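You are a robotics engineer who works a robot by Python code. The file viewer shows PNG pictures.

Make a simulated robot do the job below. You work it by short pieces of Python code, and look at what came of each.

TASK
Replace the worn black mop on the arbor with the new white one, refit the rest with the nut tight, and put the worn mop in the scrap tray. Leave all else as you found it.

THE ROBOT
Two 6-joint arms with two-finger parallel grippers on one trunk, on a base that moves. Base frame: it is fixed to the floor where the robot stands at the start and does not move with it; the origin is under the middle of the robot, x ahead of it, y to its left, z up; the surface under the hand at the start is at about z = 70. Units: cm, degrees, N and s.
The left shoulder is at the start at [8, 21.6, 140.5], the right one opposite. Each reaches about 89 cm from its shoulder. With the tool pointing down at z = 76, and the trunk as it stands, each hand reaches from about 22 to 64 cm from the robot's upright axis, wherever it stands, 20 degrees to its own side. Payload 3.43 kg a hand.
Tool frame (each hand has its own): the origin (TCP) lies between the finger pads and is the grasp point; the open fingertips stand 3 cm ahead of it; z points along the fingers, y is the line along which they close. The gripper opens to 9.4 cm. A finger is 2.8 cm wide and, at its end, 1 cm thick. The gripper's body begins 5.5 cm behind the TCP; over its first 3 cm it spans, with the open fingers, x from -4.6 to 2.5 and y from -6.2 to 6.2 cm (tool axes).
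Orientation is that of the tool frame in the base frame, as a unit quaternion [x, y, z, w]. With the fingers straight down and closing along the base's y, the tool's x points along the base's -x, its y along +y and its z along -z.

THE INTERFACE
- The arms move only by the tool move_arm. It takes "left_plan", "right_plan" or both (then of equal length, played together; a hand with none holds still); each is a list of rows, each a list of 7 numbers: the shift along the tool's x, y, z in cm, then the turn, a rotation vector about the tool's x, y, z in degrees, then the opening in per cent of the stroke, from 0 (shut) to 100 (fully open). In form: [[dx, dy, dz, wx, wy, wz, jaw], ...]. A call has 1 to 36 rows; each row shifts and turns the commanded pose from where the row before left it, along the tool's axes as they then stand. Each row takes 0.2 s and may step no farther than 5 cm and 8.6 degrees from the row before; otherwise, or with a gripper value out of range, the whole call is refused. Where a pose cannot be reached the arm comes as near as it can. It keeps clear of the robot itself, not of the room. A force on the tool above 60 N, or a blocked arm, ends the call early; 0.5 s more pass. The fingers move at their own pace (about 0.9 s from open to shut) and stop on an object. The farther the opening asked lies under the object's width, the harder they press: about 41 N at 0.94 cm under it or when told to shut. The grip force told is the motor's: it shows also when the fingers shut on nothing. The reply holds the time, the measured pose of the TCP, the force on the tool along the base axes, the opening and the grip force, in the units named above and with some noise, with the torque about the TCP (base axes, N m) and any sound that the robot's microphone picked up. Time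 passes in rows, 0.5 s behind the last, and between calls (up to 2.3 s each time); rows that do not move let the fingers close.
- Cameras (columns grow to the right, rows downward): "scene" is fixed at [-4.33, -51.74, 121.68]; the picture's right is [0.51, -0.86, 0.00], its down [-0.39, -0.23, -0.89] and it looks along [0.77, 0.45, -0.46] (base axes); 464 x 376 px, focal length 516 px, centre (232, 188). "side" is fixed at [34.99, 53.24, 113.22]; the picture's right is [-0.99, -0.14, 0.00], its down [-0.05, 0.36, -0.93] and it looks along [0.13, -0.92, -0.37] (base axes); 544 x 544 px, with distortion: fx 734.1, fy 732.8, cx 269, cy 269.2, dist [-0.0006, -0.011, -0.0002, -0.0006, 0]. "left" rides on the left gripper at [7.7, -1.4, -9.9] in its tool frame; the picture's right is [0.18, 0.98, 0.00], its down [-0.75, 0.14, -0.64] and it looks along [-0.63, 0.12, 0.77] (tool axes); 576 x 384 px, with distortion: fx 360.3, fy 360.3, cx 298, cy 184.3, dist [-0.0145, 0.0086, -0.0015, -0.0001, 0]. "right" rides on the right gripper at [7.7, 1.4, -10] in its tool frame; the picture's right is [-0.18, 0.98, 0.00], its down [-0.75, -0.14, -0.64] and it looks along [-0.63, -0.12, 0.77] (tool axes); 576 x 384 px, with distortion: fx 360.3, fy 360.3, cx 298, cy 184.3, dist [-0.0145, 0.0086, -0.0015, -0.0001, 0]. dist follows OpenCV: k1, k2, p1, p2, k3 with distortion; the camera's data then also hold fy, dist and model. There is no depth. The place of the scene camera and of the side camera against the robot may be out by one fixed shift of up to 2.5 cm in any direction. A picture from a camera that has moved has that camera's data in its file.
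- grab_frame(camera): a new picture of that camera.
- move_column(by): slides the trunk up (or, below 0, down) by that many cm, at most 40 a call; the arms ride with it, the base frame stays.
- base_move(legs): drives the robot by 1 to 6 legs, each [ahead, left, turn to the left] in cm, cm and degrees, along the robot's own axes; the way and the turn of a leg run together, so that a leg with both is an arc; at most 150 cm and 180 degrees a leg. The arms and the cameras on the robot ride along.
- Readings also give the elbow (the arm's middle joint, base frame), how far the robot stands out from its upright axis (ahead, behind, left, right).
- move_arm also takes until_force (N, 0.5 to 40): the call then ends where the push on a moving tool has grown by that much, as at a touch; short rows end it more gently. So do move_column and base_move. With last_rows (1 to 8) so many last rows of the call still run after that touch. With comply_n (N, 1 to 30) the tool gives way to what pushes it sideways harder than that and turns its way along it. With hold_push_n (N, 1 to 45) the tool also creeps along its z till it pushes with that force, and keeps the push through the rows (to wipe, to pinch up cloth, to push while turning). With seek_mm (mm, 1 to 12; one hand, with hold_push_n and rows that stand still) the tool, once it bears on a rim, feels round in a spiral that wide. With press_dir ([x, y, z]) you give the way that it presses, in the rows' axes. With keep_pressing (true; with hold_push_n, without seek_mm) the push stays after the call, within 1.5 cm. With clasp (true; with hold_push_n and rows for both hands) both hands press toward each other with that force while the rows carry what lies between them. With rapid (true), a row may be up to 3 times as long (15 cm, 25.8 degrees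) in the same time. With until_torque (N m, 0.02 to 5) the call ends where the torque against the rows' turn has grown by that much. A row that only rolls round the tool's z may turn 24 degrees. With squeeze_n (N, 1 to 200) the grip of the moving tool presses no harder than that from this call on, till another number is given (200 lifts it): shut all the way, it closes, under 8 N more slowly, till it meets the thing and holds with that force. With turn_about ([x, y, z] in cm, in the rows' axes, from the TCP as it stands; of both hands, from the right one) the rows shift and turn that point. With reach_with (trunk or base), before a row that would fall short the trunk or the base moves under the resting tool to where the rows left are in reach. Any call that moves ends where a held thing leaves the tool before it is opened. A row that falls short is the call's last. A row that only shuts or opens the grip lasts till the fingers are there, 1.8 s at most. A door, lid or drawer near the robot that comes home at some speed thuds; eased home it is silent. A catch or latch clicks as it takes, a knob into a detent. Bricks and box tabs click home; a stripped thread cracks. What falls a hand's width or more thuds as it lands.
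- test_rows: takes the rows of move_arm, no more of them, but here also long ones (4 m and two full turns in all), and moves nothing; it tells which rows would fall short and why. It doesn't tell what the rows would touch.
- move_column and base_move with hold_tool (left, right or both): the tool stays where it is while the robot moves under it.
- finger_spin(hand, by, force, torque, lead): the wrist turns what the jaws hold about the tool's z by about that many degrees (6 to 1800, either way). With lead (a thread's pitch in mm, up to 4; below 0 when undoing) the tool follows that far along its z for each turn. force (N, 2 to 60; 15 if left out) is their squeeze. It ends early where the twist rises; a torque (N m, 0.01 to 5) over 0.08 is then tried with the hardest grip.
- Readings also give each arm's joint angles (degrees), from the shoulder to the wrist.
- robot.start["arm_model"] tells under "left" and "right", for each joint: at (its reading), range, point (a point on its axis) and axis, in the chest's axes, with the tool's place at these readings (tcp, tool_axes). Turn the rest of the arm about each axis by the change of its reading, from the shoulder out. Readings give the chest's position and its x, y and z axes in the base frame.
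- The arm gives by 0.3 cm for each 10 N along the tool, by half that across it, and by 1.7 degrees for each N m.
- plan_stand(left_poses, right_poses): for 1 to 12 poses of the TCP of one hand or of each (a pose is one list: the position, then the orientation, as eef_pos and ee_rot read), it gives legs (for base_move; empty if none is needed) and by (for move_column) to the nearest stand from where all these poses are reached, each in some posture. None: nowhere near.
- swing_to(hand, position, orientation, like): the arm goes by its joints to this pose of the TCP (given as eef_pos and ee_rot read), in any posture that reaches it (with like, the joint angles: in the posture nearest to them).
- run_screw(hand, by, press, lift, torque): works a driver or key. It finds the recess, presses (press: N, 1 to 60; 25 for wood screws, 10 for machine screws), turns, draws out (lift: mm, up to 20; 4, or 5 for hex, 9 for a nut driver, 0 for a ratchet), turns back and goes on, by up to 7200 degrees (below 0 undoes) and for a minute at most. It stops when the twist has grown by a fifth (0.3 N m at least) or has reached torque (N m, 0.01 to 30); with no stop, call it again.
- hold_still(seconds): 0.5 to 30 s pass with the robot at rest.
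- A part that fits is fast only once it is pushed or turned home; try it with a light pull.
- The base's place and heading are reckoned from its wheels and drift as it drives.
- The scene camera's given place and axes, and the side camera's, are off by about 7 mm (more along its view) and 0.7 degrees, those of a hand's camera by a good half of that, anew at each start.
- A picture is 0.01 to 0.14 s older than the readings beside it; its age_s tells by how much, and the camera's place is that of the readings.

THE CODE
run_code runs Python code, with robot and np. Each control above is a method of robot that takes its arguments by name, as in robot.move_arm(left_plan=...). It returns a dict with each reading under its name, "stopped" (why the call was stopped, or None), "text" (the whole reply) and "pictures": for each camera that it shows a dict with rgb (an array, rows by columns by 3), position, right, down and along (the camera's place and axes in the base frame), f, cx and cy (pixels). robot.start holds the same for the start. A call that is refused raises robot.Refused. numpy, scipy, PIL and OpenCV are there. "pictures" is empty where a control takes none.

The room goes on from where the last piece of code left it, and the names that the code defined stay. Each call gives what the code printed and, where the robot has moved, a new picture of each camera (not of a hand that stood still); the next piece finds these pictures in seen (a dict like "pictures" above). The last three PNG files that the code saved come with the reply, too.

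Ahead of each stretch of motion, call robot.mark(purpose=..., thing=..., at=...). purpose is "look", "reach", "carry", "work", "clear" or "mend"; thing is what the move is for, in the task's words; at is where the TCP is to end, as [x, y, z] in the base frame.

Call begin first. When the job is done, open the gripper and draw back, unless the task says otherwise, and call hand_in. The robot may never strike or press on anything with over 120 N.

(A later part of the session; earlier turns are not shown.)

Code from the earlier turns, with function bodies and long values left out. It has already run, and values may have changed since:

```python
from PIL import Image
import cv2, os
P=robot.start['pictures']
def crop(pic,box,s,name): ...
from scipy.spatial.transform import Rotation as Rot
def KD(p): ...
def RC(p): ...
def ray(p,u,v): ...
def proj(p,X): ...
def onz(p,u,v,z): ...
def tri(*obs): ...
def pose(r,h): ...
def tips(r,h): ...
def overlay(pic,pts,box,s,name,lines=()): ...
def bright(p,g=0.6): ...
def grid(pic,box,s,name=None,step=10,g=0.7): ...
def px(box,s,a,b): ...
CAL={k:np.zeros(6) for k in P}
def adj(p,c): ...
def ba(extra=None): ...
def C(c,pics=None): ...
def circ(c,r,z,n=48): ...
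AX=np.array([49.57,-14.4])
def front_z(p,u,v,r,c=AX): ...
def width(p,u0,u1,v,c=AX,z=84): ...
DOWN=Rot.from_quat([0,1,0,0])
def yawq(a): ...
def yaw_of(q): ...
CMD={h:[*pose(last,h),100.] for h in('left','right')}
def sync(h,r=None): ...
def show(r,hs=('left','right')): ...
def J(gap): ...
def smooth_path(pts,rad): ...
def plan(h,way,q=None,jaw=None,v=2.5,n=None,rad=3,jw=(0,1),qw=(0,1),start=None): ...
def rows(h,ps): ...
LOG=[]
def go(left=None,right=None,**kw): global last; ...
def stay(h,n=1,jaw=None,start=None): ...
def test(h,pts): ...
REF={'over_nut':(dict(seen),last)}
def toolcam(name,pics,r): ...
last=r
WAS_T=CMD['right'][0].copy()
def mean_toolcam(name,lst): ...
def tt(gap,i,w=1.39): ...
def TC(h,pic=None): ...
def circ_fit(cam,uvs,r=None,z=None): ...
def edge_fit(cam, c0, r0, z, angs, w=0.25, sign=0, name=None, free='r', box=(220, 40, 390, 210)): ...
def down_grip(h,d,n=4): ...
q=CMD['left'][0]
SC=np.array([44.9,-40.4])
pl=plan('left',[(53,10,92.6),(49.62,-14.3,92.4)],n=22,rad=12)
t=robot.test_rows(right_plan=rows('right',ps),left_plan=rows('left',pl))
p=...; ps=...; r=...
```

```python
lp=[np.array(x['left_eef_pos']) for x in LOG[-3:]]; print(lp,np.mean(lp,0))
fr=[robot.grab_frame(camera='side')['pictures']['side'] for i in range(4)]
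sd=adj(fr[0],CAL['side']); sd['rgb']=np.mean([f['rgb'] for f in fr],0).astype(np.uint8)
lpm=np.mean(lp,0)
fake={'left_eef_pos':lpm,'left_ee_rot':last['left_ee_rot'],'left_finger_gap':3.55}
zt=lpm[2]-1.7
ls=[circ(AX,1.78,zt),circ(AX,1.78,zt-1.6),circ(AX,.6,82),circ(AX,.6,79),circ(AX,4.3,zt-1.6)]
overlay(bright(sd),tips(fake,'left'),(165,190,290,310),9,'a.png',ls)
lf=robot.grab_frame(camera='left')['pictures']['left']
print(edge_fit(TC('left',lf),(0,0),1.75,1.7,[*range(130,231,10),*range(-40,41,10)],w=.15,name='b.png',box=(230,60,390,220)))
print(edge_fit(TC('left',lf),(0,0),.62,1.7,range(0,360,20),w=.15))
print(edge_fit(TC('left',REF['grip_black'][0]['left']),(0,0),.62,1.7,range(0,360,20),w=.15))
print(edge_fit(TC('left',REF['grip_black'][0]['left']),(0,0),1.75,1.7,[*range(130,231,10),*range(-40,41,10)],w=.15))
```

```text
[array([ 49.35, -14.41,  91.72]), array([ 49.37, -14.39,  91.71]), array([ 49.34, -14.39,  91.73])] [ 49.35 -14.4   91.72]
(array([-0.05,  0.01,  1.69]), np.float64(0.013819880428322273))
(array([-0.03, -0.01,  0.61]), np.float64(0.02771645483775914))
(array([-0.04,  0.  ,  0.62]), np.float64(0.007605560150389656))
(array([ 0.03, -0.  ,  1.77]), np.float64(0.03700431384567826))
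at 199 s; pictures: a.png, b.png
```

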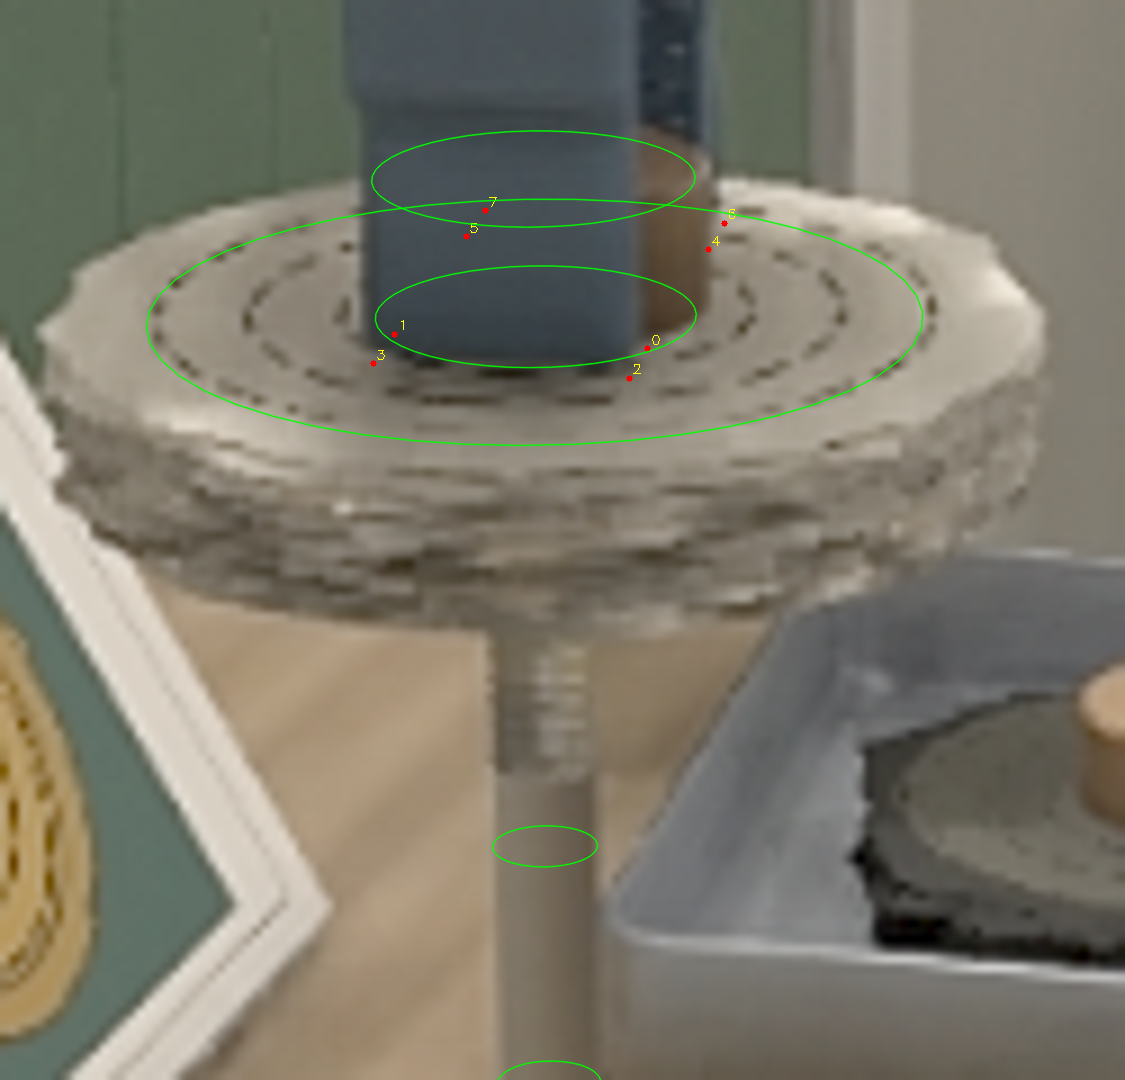

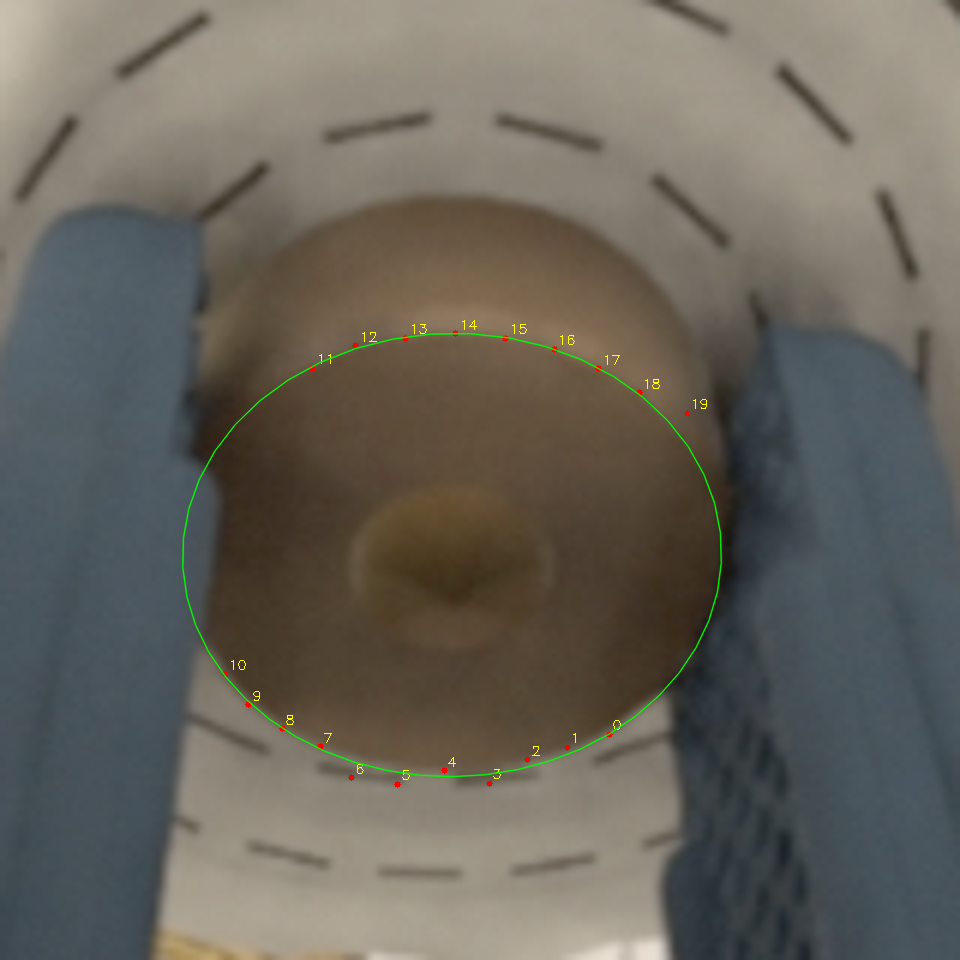

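```python
CMD['left'][0]=lpm.copy()
robot.mark(purpose='carry',thing='new white mop',at=[49.5,-14.4,80.3])
q=CMD['left'][0]
r=go(left=plan('left',[q+[.12,0,-.4],q+[.12,0,-2.8]],n=9,rad=.2),until_force=5)
```

```text
t 201.4 stopped None chest z 140.56
  left [ 49.54 -14.38  89.03] yaw/tilt [-0.23 -0.    0.11] F [0.2, 0.4, -1.5] T [-0.03, 0.0, 0.0] gap 3.51 grip 20.4 q [-41.0, 33.3, 0.0, 58.6, -0.2, -92.0, 40.8]
  > left joints allow a turn about the tool's z of: [210.0, -130.0]
at 201 s; pictures: scene, left, side
```

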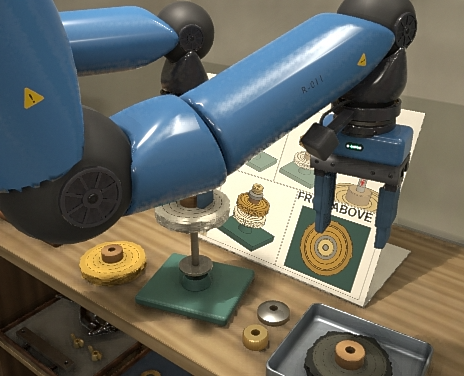

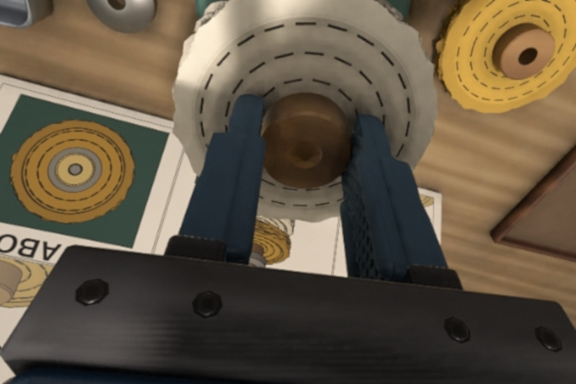

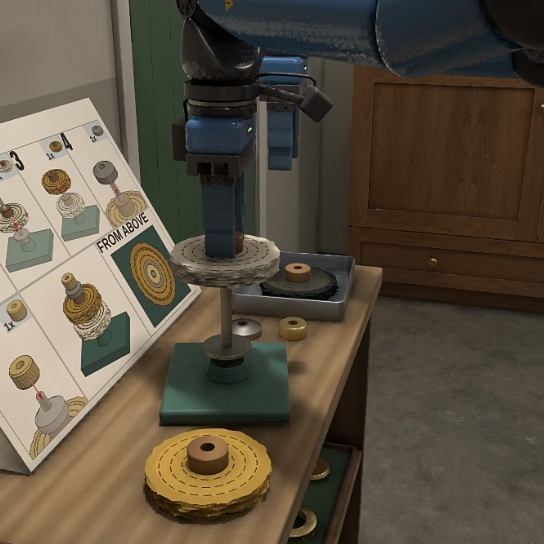

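```python
REF['white_in']=(dict(seen),last); L_IN=CMD['left'][0].copy()
q=CMD['left'][0]
r=go(left=plan('left',[q+[0,0,-7.6]],n=11)+plan('left',[q+[0,0,-9.3]],n=6,start=[q+[0,0,-7.6],CMD['left'][1],0]),until_force=6)
```

```text
t 206.2 stopped stopped in row 17 (left hand): the force on the tool changed by as much as was asked; the commanded pose now lies on the row's line, as far along as the tool got chest z 140.56
  left [ 49.48 -14.31  80.46] yaw/tilt [-0.23 -0.    0.23] F [0.1, -0.3, -1.1] T [-0.01, -0.04, -0.01] gap 3.51 grip 19.7 q [-41.0, 40.5, 0.0, 29.2, -0.3, -69.8, 40.9]
  > left joints allow a turn about the tool's z of: [210.0, -130.0]
  > stopped in row 17 (left hand): the force on the tool changed by as much as was asked; the commanded pose now lies on the row's line, as far along as the tool got
at 206 s; pictures: scene, left, side
```

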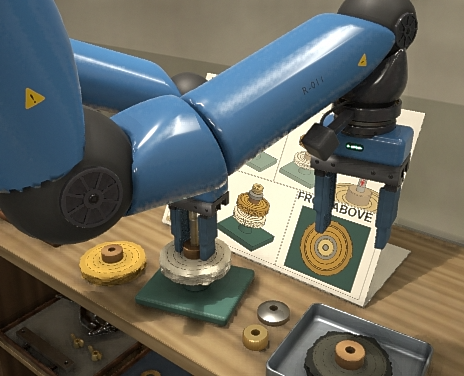

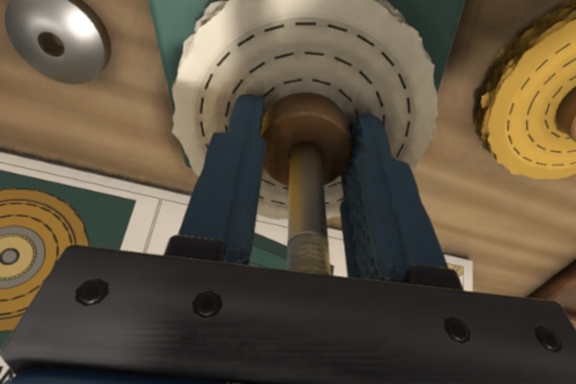

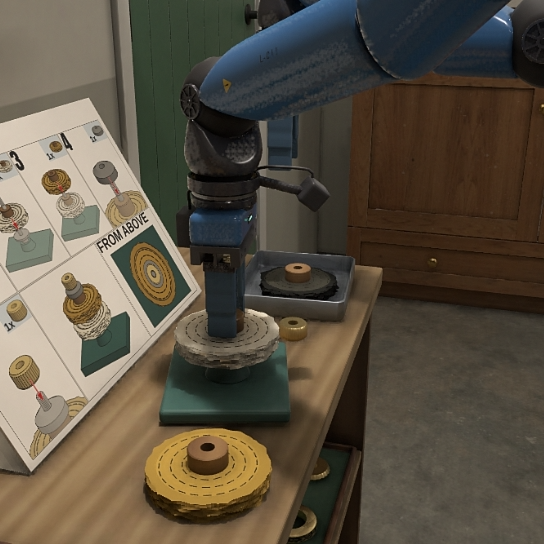

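```python
REF['white_seated']=(dict(seen),last)
CMD['left'][0]=np.array([49.49,-14.37,80.42]); CMD['left'][1]=Rot.from_euler('zyx',[-0.2,0,0.18],degrees=True)*DOWN
robot.mark(purpose='clear',thing='new white mop',at=[49.5,-14.4,90])
r=go(left=stay('left',2,jaw=J(5.0)))
robot.mark(purpose='reach',thing='yellow mop',at=[48.2,1.55,75.3])
q=CMD['left'][0]
r=go(left=plan('left',[(q[0],q[1],90.8),(48.15,1.55,90.5),(48.15,1.55,77.3)],v=3,rad=[2,6]))
```

```text
t 207.2 stopped None chest z 140.57
  left [ 49.35 -14.4   80.34] yaw/tilt [-0.23 -0.    0.23] F [-0.5, 0.5, 0.0] T [-0.02, 0.0, -0.03] gap 5.02 grip 0.0 q [-41.1, 40.2, 0.0, 29.9, -0.3, -70.2, 40.9]
  > left joints allow a turn about the tool's z of: [210.0, -130.0]
t 210.8 stopped None chest z 140.57
  left [48.3   1.66 77.35] yaw/tilt [-0.23 -0.    0.23] F [0.3, 0.0, 0.3] T [-0.01, 0.0, -0.03] gap 5.02 grip 0.2 q [-26.5, 17.3, 0.0, 62.7, -0.3, -80.0, 26.3]
  > left joints allow a turn about the tool's z of: [190.0, -140.0]
at 211 s; pictures: scene, left, side
```

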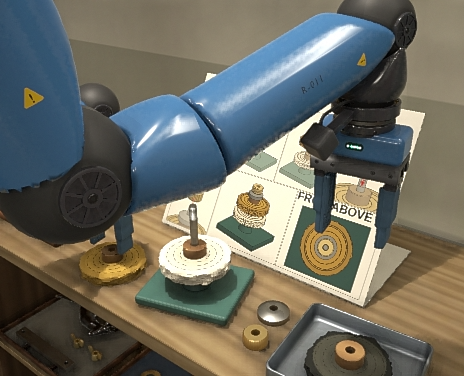

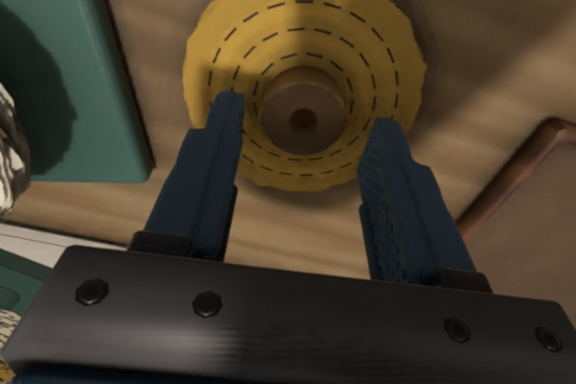

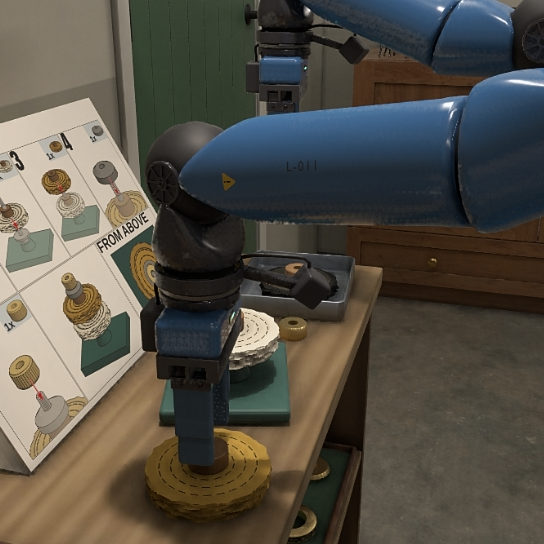

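```python
REF['over_yellow2']=(dict(seen),last)
Image.fromarray(np.hstack([grid(REF['yellow_down'][0]['scene'],(160,195,235,295),8),grid(seen['scene'],(160,195,235,295),8)])).save('b.png')
for z in(3.6,3.75,3.9):
    print(edge_fit(TC('left',seen['left']),(.15,-.05),.62,z,range(0,360,20),w=.15),edge_fit(TC('left',seen['left']),(.15,-.05),1.7,z,[*range(100,261,10),*range(-40,41,10)],w=.15,name='a.png'))
```

```text
(array([ 0.27, -0.11,  0.6 ]), np.float64(0.008478235483839969)) (array([ 0.31, -0.12,  1.71]), np.float64(0.02454418260864022))
(array([ 0.19, -0.1 ,  0.61]), np.float64(0.014859889257707426)) (array([ 0.24, -0.08,  1.73]), np.float64(0.0163678748210917))
(array([ 0.11, -0.07,  0.62]), np.float64(0.009042916292490044)) (array([ 0.15, -0.07,  1.75]), np.float64(0.01647783937919467))
at 211 s; pictures: b.png, a.png
```

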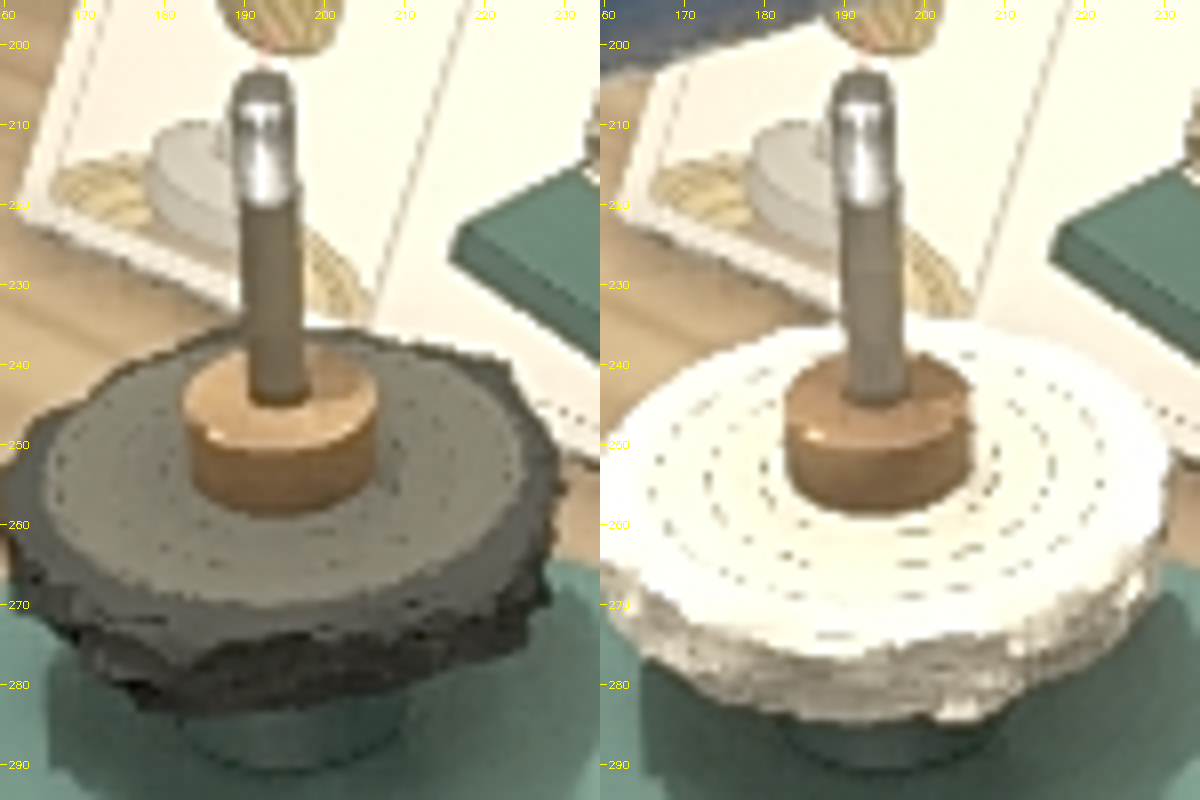

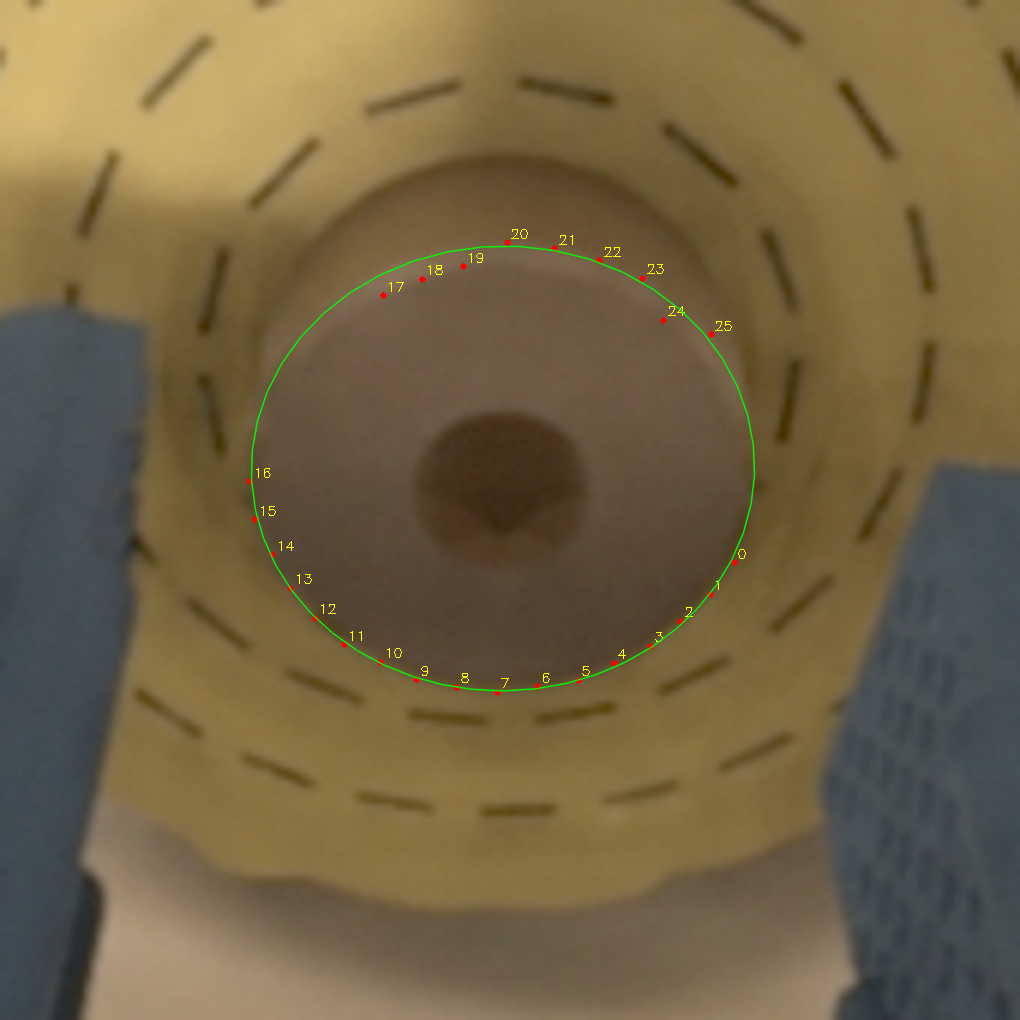

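```python
r=go(left=down_grip('left',[-.2,-.07,-2.1]))
if 3.3<r['left_finger_gap']<3.7:
    robot.mark(purpose='carry',thing='yellow mop',at=[49.5,-14.4,84.0])
    q=CMD['left'][0]
    r=go(left=plan('left',[(q[0],q[1],92.6),(49.52,-14.37,92.6),(49.52,-14.37,91.8)],v=3,rad=[7,.8]))
```

```text
t 213.7 stopped None chest z 140.57
  left [47.99  1.46 75.34] yaw/tilt [-0.23 -0.    0.11] F [0.3, -1.3, 1.1] T [-0.02, 0.06, -0.01] gap 3.47 grip 18.1 q [-26.8, 18.3, 0.0, 57.3, -0.3, -75.6, 26.6]
  > left joints allow a turn about the tool's z of: [200.0, -140.0]
t 217.0 stopped None chest z 140.57
  left [ 49.55 -14.29  91.88] yaw/tilt [-0.23  0.11  0.23] F [0.7, -0.1, 0.0] T [-0.01, -0.03, -0.03] gap 3.47 grip 18.4 q [-40.9, 33.3, 0.0, 63.6, -0.2, -97.0, 40.7]
  > left joints allow a turn about the tool's z of: [210.0, -130.0]
at 217 s; pictures: scene, left, side
```

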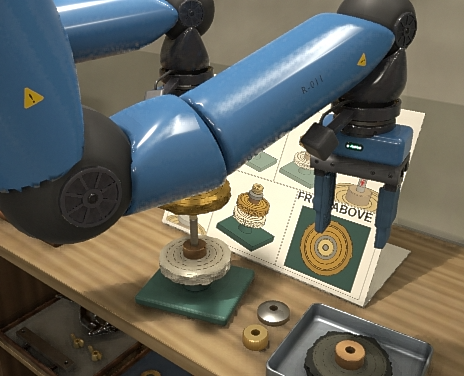

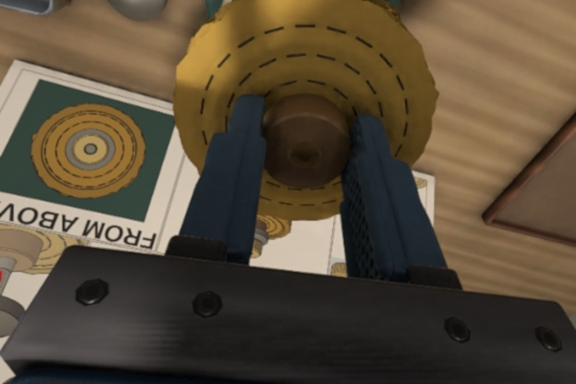

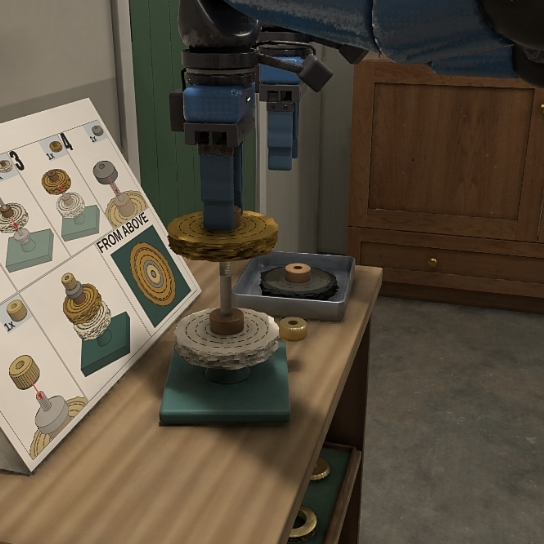

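```python
REF['yellow_hover']=(dict(seen),last)
def avg(cam,n=4):
    fr=[robot.grab_frame(camera=cam)['pictures'][cam] for i in range(n)]
    o=dict(fr[0]); o['rgb']=np.mean([f['rgb'] for f in fr],0).astype(np.uint8); return o
sd=adj(avg('side'),CAL['side']); zt=91.88-1.65
ls=[circ(AX,1.78,zt),circ(AX,1.78,zt-1.6),circ(AX,.6,82),circ(AX,4.3,zt-1.6),circ(AX,3.3,zt-1.6)]
overlay(bright(sd),[],(165,190,290,310),9,'a.png',ls)
# pose of the left camera against the sheet, now and at the white mop's hover
def rel_shift(h,A,B,mask_box,zf):
    a=cv2.cvtColor(A['rgb'],cv2.COLOR_RGB2GRAY); b=cv2.cvtColor(B['rgb'],cv2.COLOR_RGB2GRAY)
    m=np.zeros_like(a)
    for x0,y0,x1,y1 in mask_box: m[y0:y1,x0:x1]=255
    p0=cv2.goodFeaturesToTrack(a,200,.02,5,mask=m); p1,ok,er=cv2.calcOpticalFlowPyrLK(a,b,p0,None,winSize=(15,15),maxLevel=3)
    k=ok[:,0]==1; return p0[k,0],p1[k,0]
a,b=rel_shift('left',REF['white_hover0'][0]['left'],seen['left'],[(5,65,165,235)],None); print(np.median(b-a,0),len(a))
a,b=rel_shift('left',REF['white_hover0'][0]['left'],seen['left'],[(480,195,510,232)],None); print(np.median(b-a,0),len(a))
print(edge_fit(TC('left',seen['left']),(0,0),.62,1.65,range(0,360,20),w=.15))
```

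```text
[-0.32 -1.69] 78
[ 0.71 -0.91] 11
(array([-0.06, -0.04,  0.57]), np.float64(0.05365214173822025))
at 217 s; pictures: a.png
```

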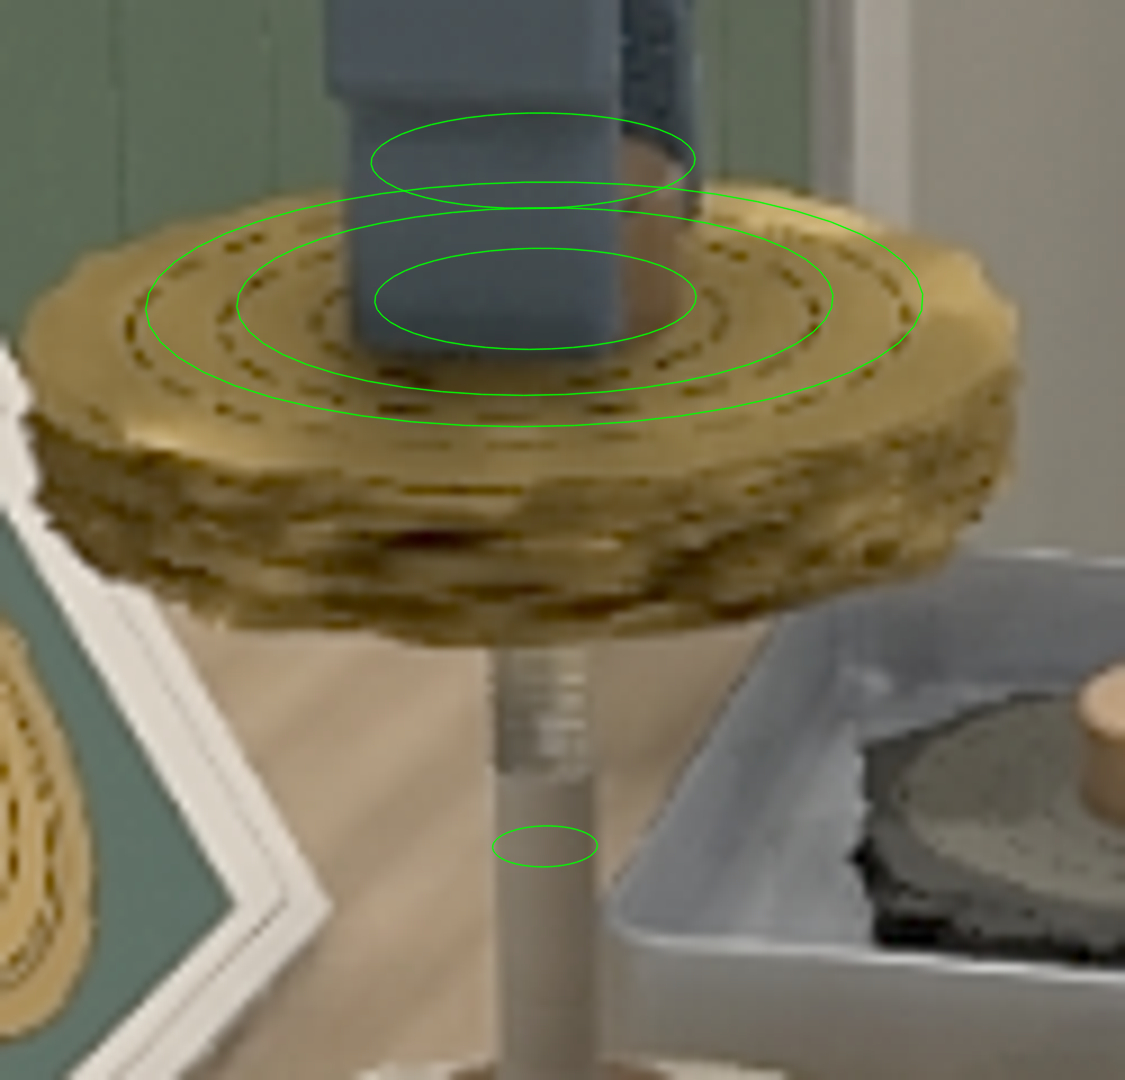

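```python
q=CMD['left'][0]; d=np.array([-.17,-.02,0])
a=plan('left',[q+d+[0,0,-.4],q+d+[0,0,-2.6]],n=8,rad=.2)
r=go(left=a,until_force=5)
if not r['stopped']:
    q=CMD['left'][0]
    a=plan('left',[q+[0,0,-4.3]],n=7); a+=plan('left',[q+[0,0,-5.9]],n=6,start=a[-1])
    r=go(left=a,until_force=6)
```

```text
t 218.7 stopped None chest z 140.57
  left [ 49.27 -14.31  89.51] yaw/tilt [-0.23 -0.12  0.23] F [1.3, -0.7, -0.3] T [0.0, -0.11, 0.03] gap 3.47 grip 18.3 q [-41.2, 32.9, 0.0, 59.8, -0.4, -92.7, 40.9]
  > left joints allow a turn about the tool's z of: [210.0, -130.0]
t 222.2 stopped stopped in row 13 (left hand): the force on the tool changed by as much as was asked; the commanded pose now lies on the row's line, as far along as the tool got chest z 140.55
  left [ 49.44 -14.33  84.19] yaw/tilt [-0.23  0.11  0.23] F [-0.3, -0.6, -0.1] T [-0.02, 0.02, -0.01] gap 3.47 grip 19.0 q [-41.0, 35.2, 0.0, 46.2, -0.2, -81.6, 40.8]
  > left joints allow a turn about the tool's z of: [210.0, -130.0]
  > stopped in row 13 (left hand): the force on the tool changed by as much as was asked; the commanded pose now lies on the row's line, as far along as the tool got
at 222 s; pictures: scene, left, side
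```

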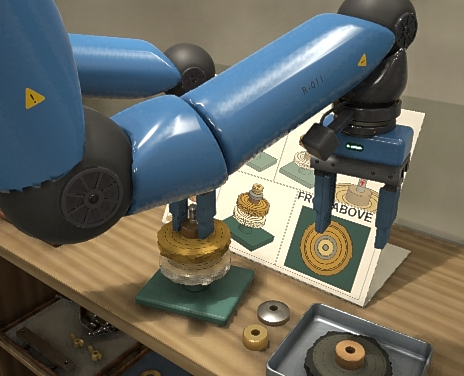

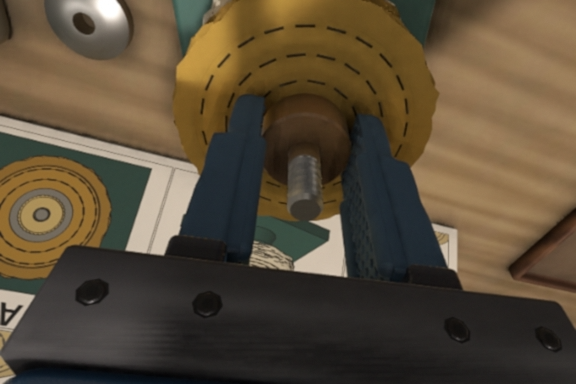

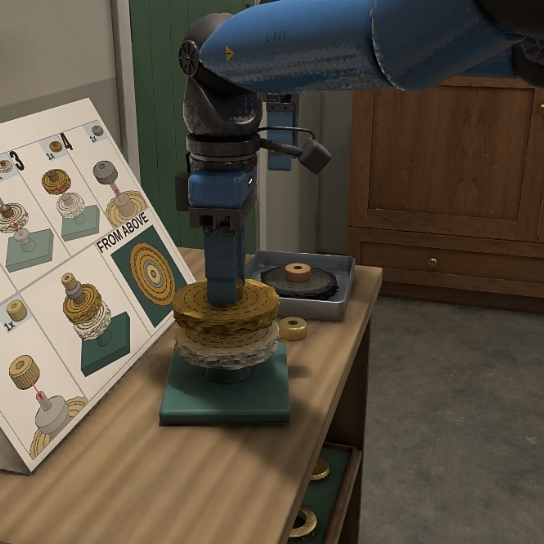

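```python
REF['yellow_seated']=(dict(seen),last)
rp=np.mean([x['right_eef_pos'] for x in LOG[-9:]],0); print(rp,[yaw_of(pose(x,'right')[1]) for x in LOG[-3:]])
CMD['right'][0]=rp
robot.mark(purpose='clear',thing='yellow mop',at=[51,10,95])
r=go(left=stay('left',2,jaw=J(5.2)))
q=CMD['left'][0]
pl=plan('left',[(q[0],q[1],92.0),(51,10,95)],jaw=100,jw=(.3,.9),n=15,rad=3)
robot.mark(purpose='reach',thing='washer',at=list(WAS_T))
ps=stay('right',5)+plan('right',[(*WAS_T[:2],83),(*WAS_T[:2],74.8)],v=2.8,rad=4)
t=robot.test_rows(right_plan=rows('right',ps),left_plan=rows('left',pl+[pl[-1]]*(len(ps)-len(pl)))); print(t['text'])
if 'fall short' not in t['text']:
    r=go(right=ps,left=pl)
```

```text
[ 46.57 -38.53  92.11] [array([ 0.12, -0.23,  0.23]), array([ 0.12, -0.23,  0.23]), array([ 0.12, -0.23,  0.23])]
t 223.2 stopped None chest z 140.57
  left [ 49.31 -14.29  84.06] yaw/tilt [-0.23  0.11  0.23] F [0.1, -0.6, 0.3] T [-0.01, 0.03, -0.01] gap 5.17 grip 0.1 q [-41.0, 35.0, 0.0, 46.4, -0.2, -81.6, 40.8]
  > left joints allow a turn about the tool's z of: [210.0, -130.0]
every row is in reach
t 226.8 stopped None chest z 140.57
  left [50.9  10.02 94.94] yaw/tilt [-0.46 -0.    0.11] F [0.2, 0.9, -0.6] T [0.02, 0.03, -0.02] gap 9.2 grip 0.2 q [-15.2, 16.2, 0.0, 96.4, -0.2, -112.5, 14.8]
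  right [ 50.43 -27.18  74.95] yaw/tilt [ 0.12 -0.23  0.23] F [0.0, -0.3, -0.2] T [0.01, 0.01, 0.0] gap 5.9 grip 0.1 q [7.6, 14.4, 0.0, 62.4, 0.2, -76.6, -7.9]
  > left joints allow a turn about the tool's z of: [180.0, -150.0]
  > right joints allow a turn about the tool's z of: [180.0, -160.0]
at 227 s; pictures: scene, right, left, side
```

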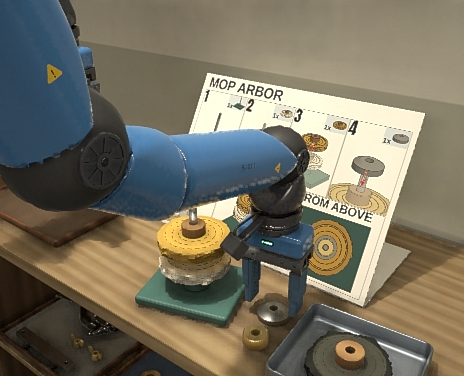

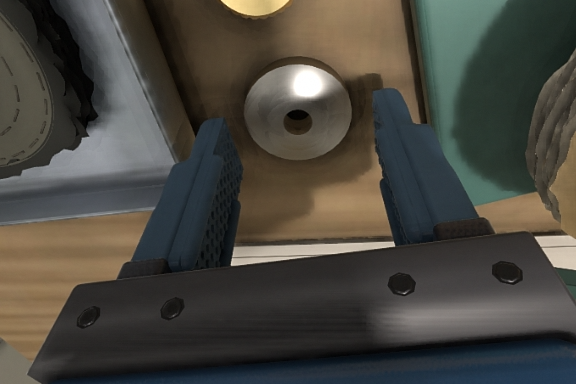

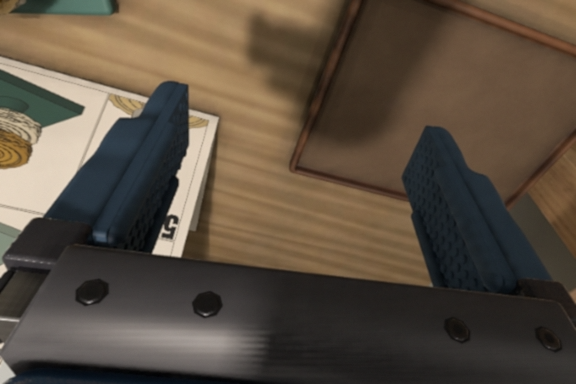

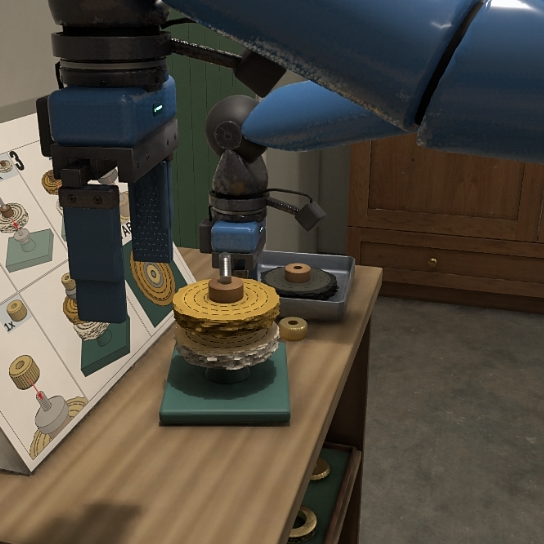

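```python
REF['over_washer2']=(dict(seen),last)
A=[*range(110,251,10),*range(-50,51,10)]
W0=REF['washer_down'][0]['right']
print('ref',edge_fit(TC('right',W0),(.1,0),2.4,2.15,A,w=.15,name='b.png'),edge_fit(TC('right',W0),(.1,0),.64,1.75,range(0,360,20),w=.12))
for dz in(1.8,1.9,2.0):
    print(dz,edge_fit(TC('right',seen['right']),(.25,-.15),2.4,2.15+dz,A,w=.15,name='a.png'),edge_fit(TC('right',seen['right']),(.25,-.15),.64,1.75+dz,range(0,360,20),w=.12))
```

```text
ref (array([ 0.03, -0.  ,  2.37]), np.float64(0.007445602658188832)) (array([-0.05, -0.01,  0.63]), np.float64(0.008122846746524914))
1.8 (array([ 0.35, -0.15,  2.32]), np.float64(0.0069979412072180835)) (array([ 0.29, -0.16,  0.61]), np.float64(0.006020730267812191))
1.9 (array([ 0.29, -0.16,  2.34]), np.float64(0.007878158811336133)) (array([ 0.24, -0.17,  0.62]), np.float64(0.006400595836964007))
2.0 (array([ 0.24, -0.17,  2.35]), np.float64(0.006320320613603103)) (array([ 0.18, -0.18,  0.63]), np.float64(0.007137741819900345))
at 227 s; pictures: b.png, a.png
```

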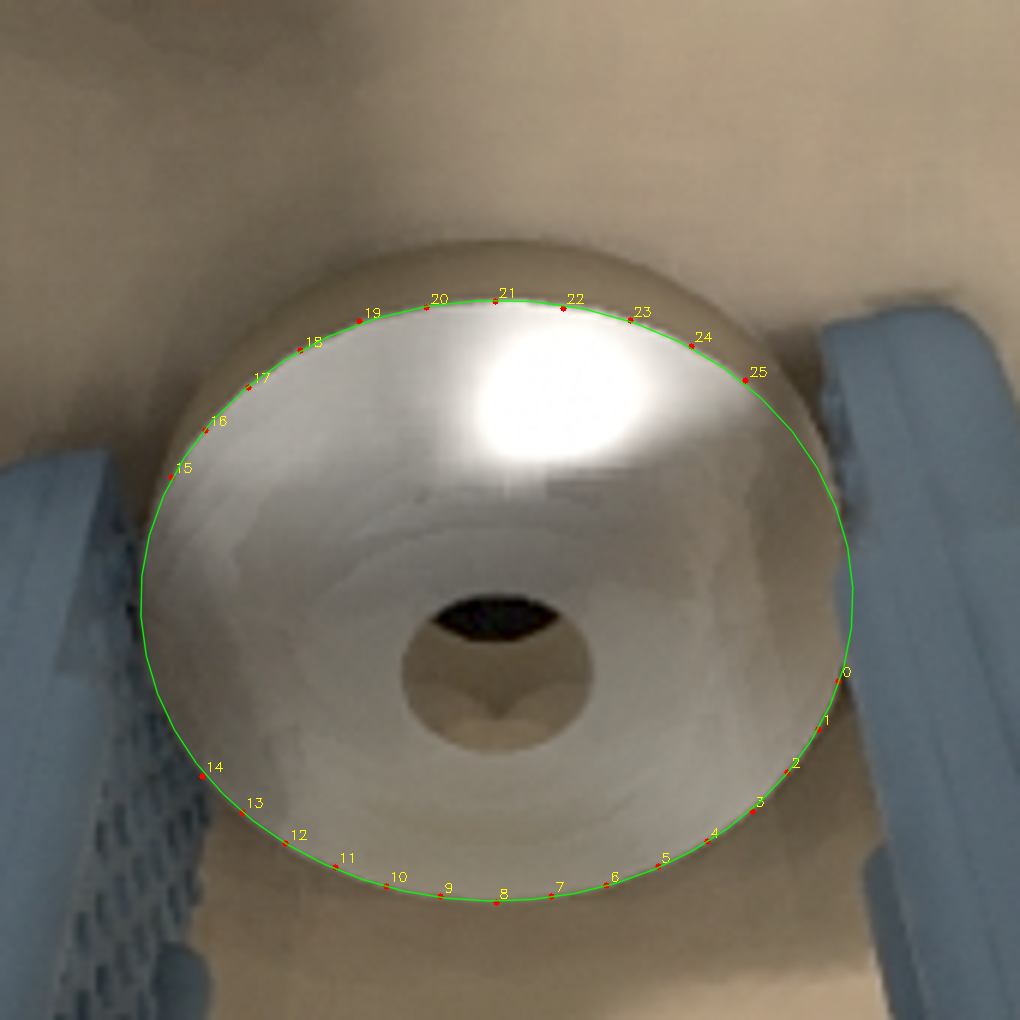

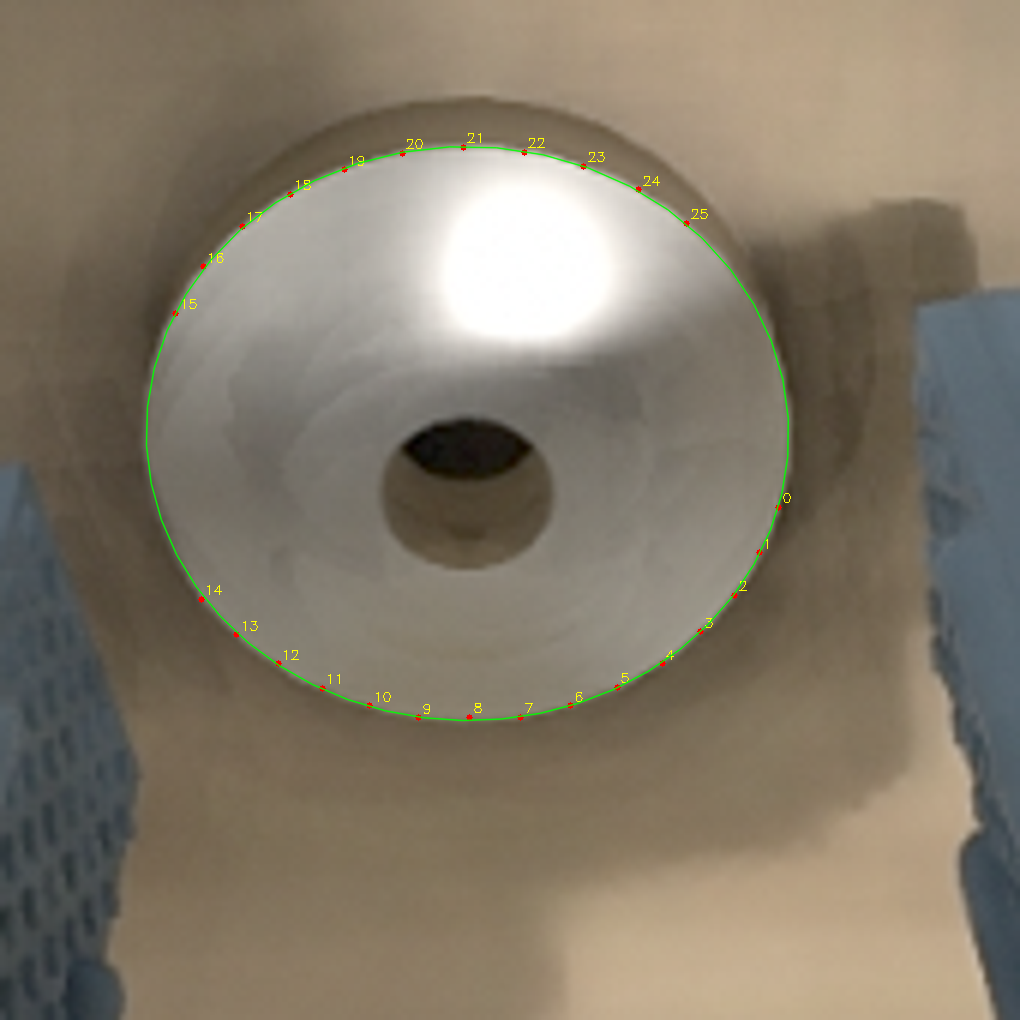

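```python
r=go(right=down_grip('right',[-.17,-.17,-1.95]))
if 4.5<r['right_finger_gap']<4.9:
    robot.mark(purpose='carry',thing='washer',at=[49.53,-14.41,85.3])
    sync('right'); CMD['right'][1]=DOWN
    p=CMD['right'][0]
    r=go(right=plan('right',[(p[0],p[1],90.2),(49.53,-14.41,90.2),(49.53,-14.41,89.3)],v=3,rad=[5,.9]))
```

```text
t 229.7 stopped None chest z 140.58
  right [ 50.36 -27.36  73.07] yaw/tilt [ 0.11  0.   -0.  ] F [-2.0, 0.5, 3.5] T [-0.02, 0.04, -0.04] gap 4.7 grip 19.4 q [7.8, 16.2, 0.0, 56.0, 0.0, -72.2, -8.0]
  > right joints allow a turn about the tool's z of: [180.0, -160.0]
t 232.8 stopped None chest z 140.5
  right [ 49.36 -14.33  89.34] yaw/tilt [0.11 0.   0.11] F [-0.7, -0.4, 0.0] T [0.04, -0.02, -0.01] gap 4.7 grip 19.6 q [-9.7, 10.6, 0.0, 93.6, 0.1, -104.2, 9.6]
  > right joints allow a turn about the tool's z of: [160.0, -180.0]
at 233 s; pictures: scene, right, side
```

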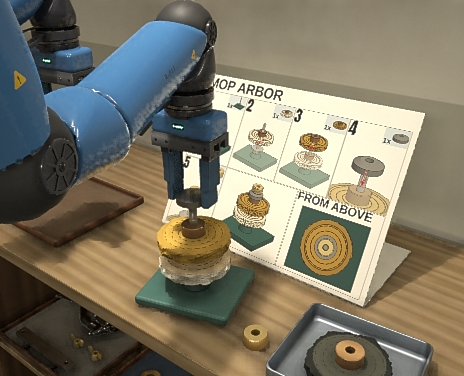

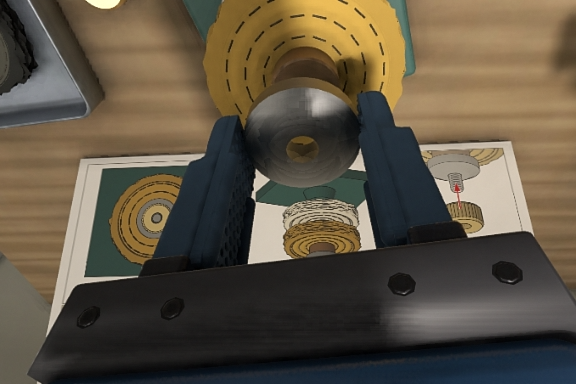

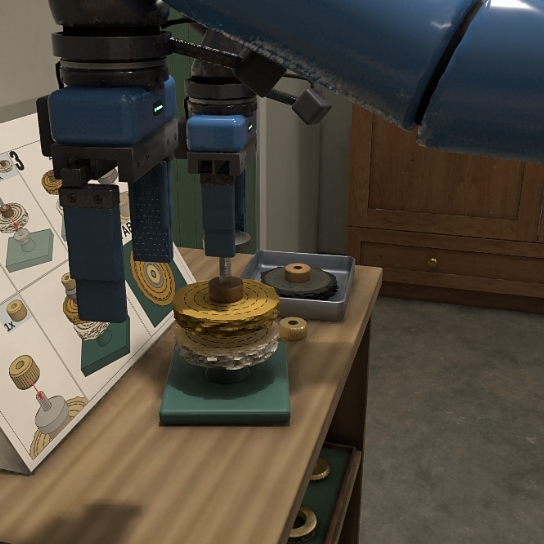

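```python
REF['washer_hover']=(dict(seen),last)
W=REF['washer_clear'][0]
sd=avg('side'); sc=avg('scene')
def ov(pic,cam,ls,box,s): return overlay(bright(adj(pic,CAL[cam])),[],box,s,None,ls)
ls0=[circ(AX,2.4,89.5-3+.0),circ(AX,2.4,89.5-2.1),circ(AX,.6,84)]
ls1=[circ(AX,2.4,89.3-3+.0),circ(AX,2.4,89.3-2.1),circ(AX,.6,84)]
Image.fromarray(np.hstack([ov(W['side'],'side',ls0,(195,215,255,285),11),ov(sd,'side',ls1,(195,215,255,285),11)])).save('a.png')
Image.fromarray(np.hstack([ov(W['scene'],'scene',ls0,(168,175,218,230),13),ov(sc,'scene',ls1,(168,175,218,230),13)])).save('b.png')
for nm,pic in(('ref',W['right']),('now',seen['right'])):
    print(nm,edge_fit(TC('right',pic),(.1,0),2.4,2.15,A,w=.15),edge_fit(TC('right',pic),(.0,0),.64,1.75,range(0,360,20),w=.12))
Image.fromarray(np.hstack([grid(W['right'],(220,0,390,200),4),grid(seen['right'],(220,0,390,200),4)])).save('c.png')
```

```text
ref (array([ 0.03, -0.01,  2.37]), np.float64(0.00762462981666312)) (array([-0.05, -0.01,  0.64]), np.float64(0.01817937235334477))
now (array([0.15, 0.01, 2.35]), np.float64(0.005596879350995065)) (array([0.08, 0.01, 0.64]), np.float64(0.011062059182352202))
at 233 s; pictures: a.png, b.png, c.png
```

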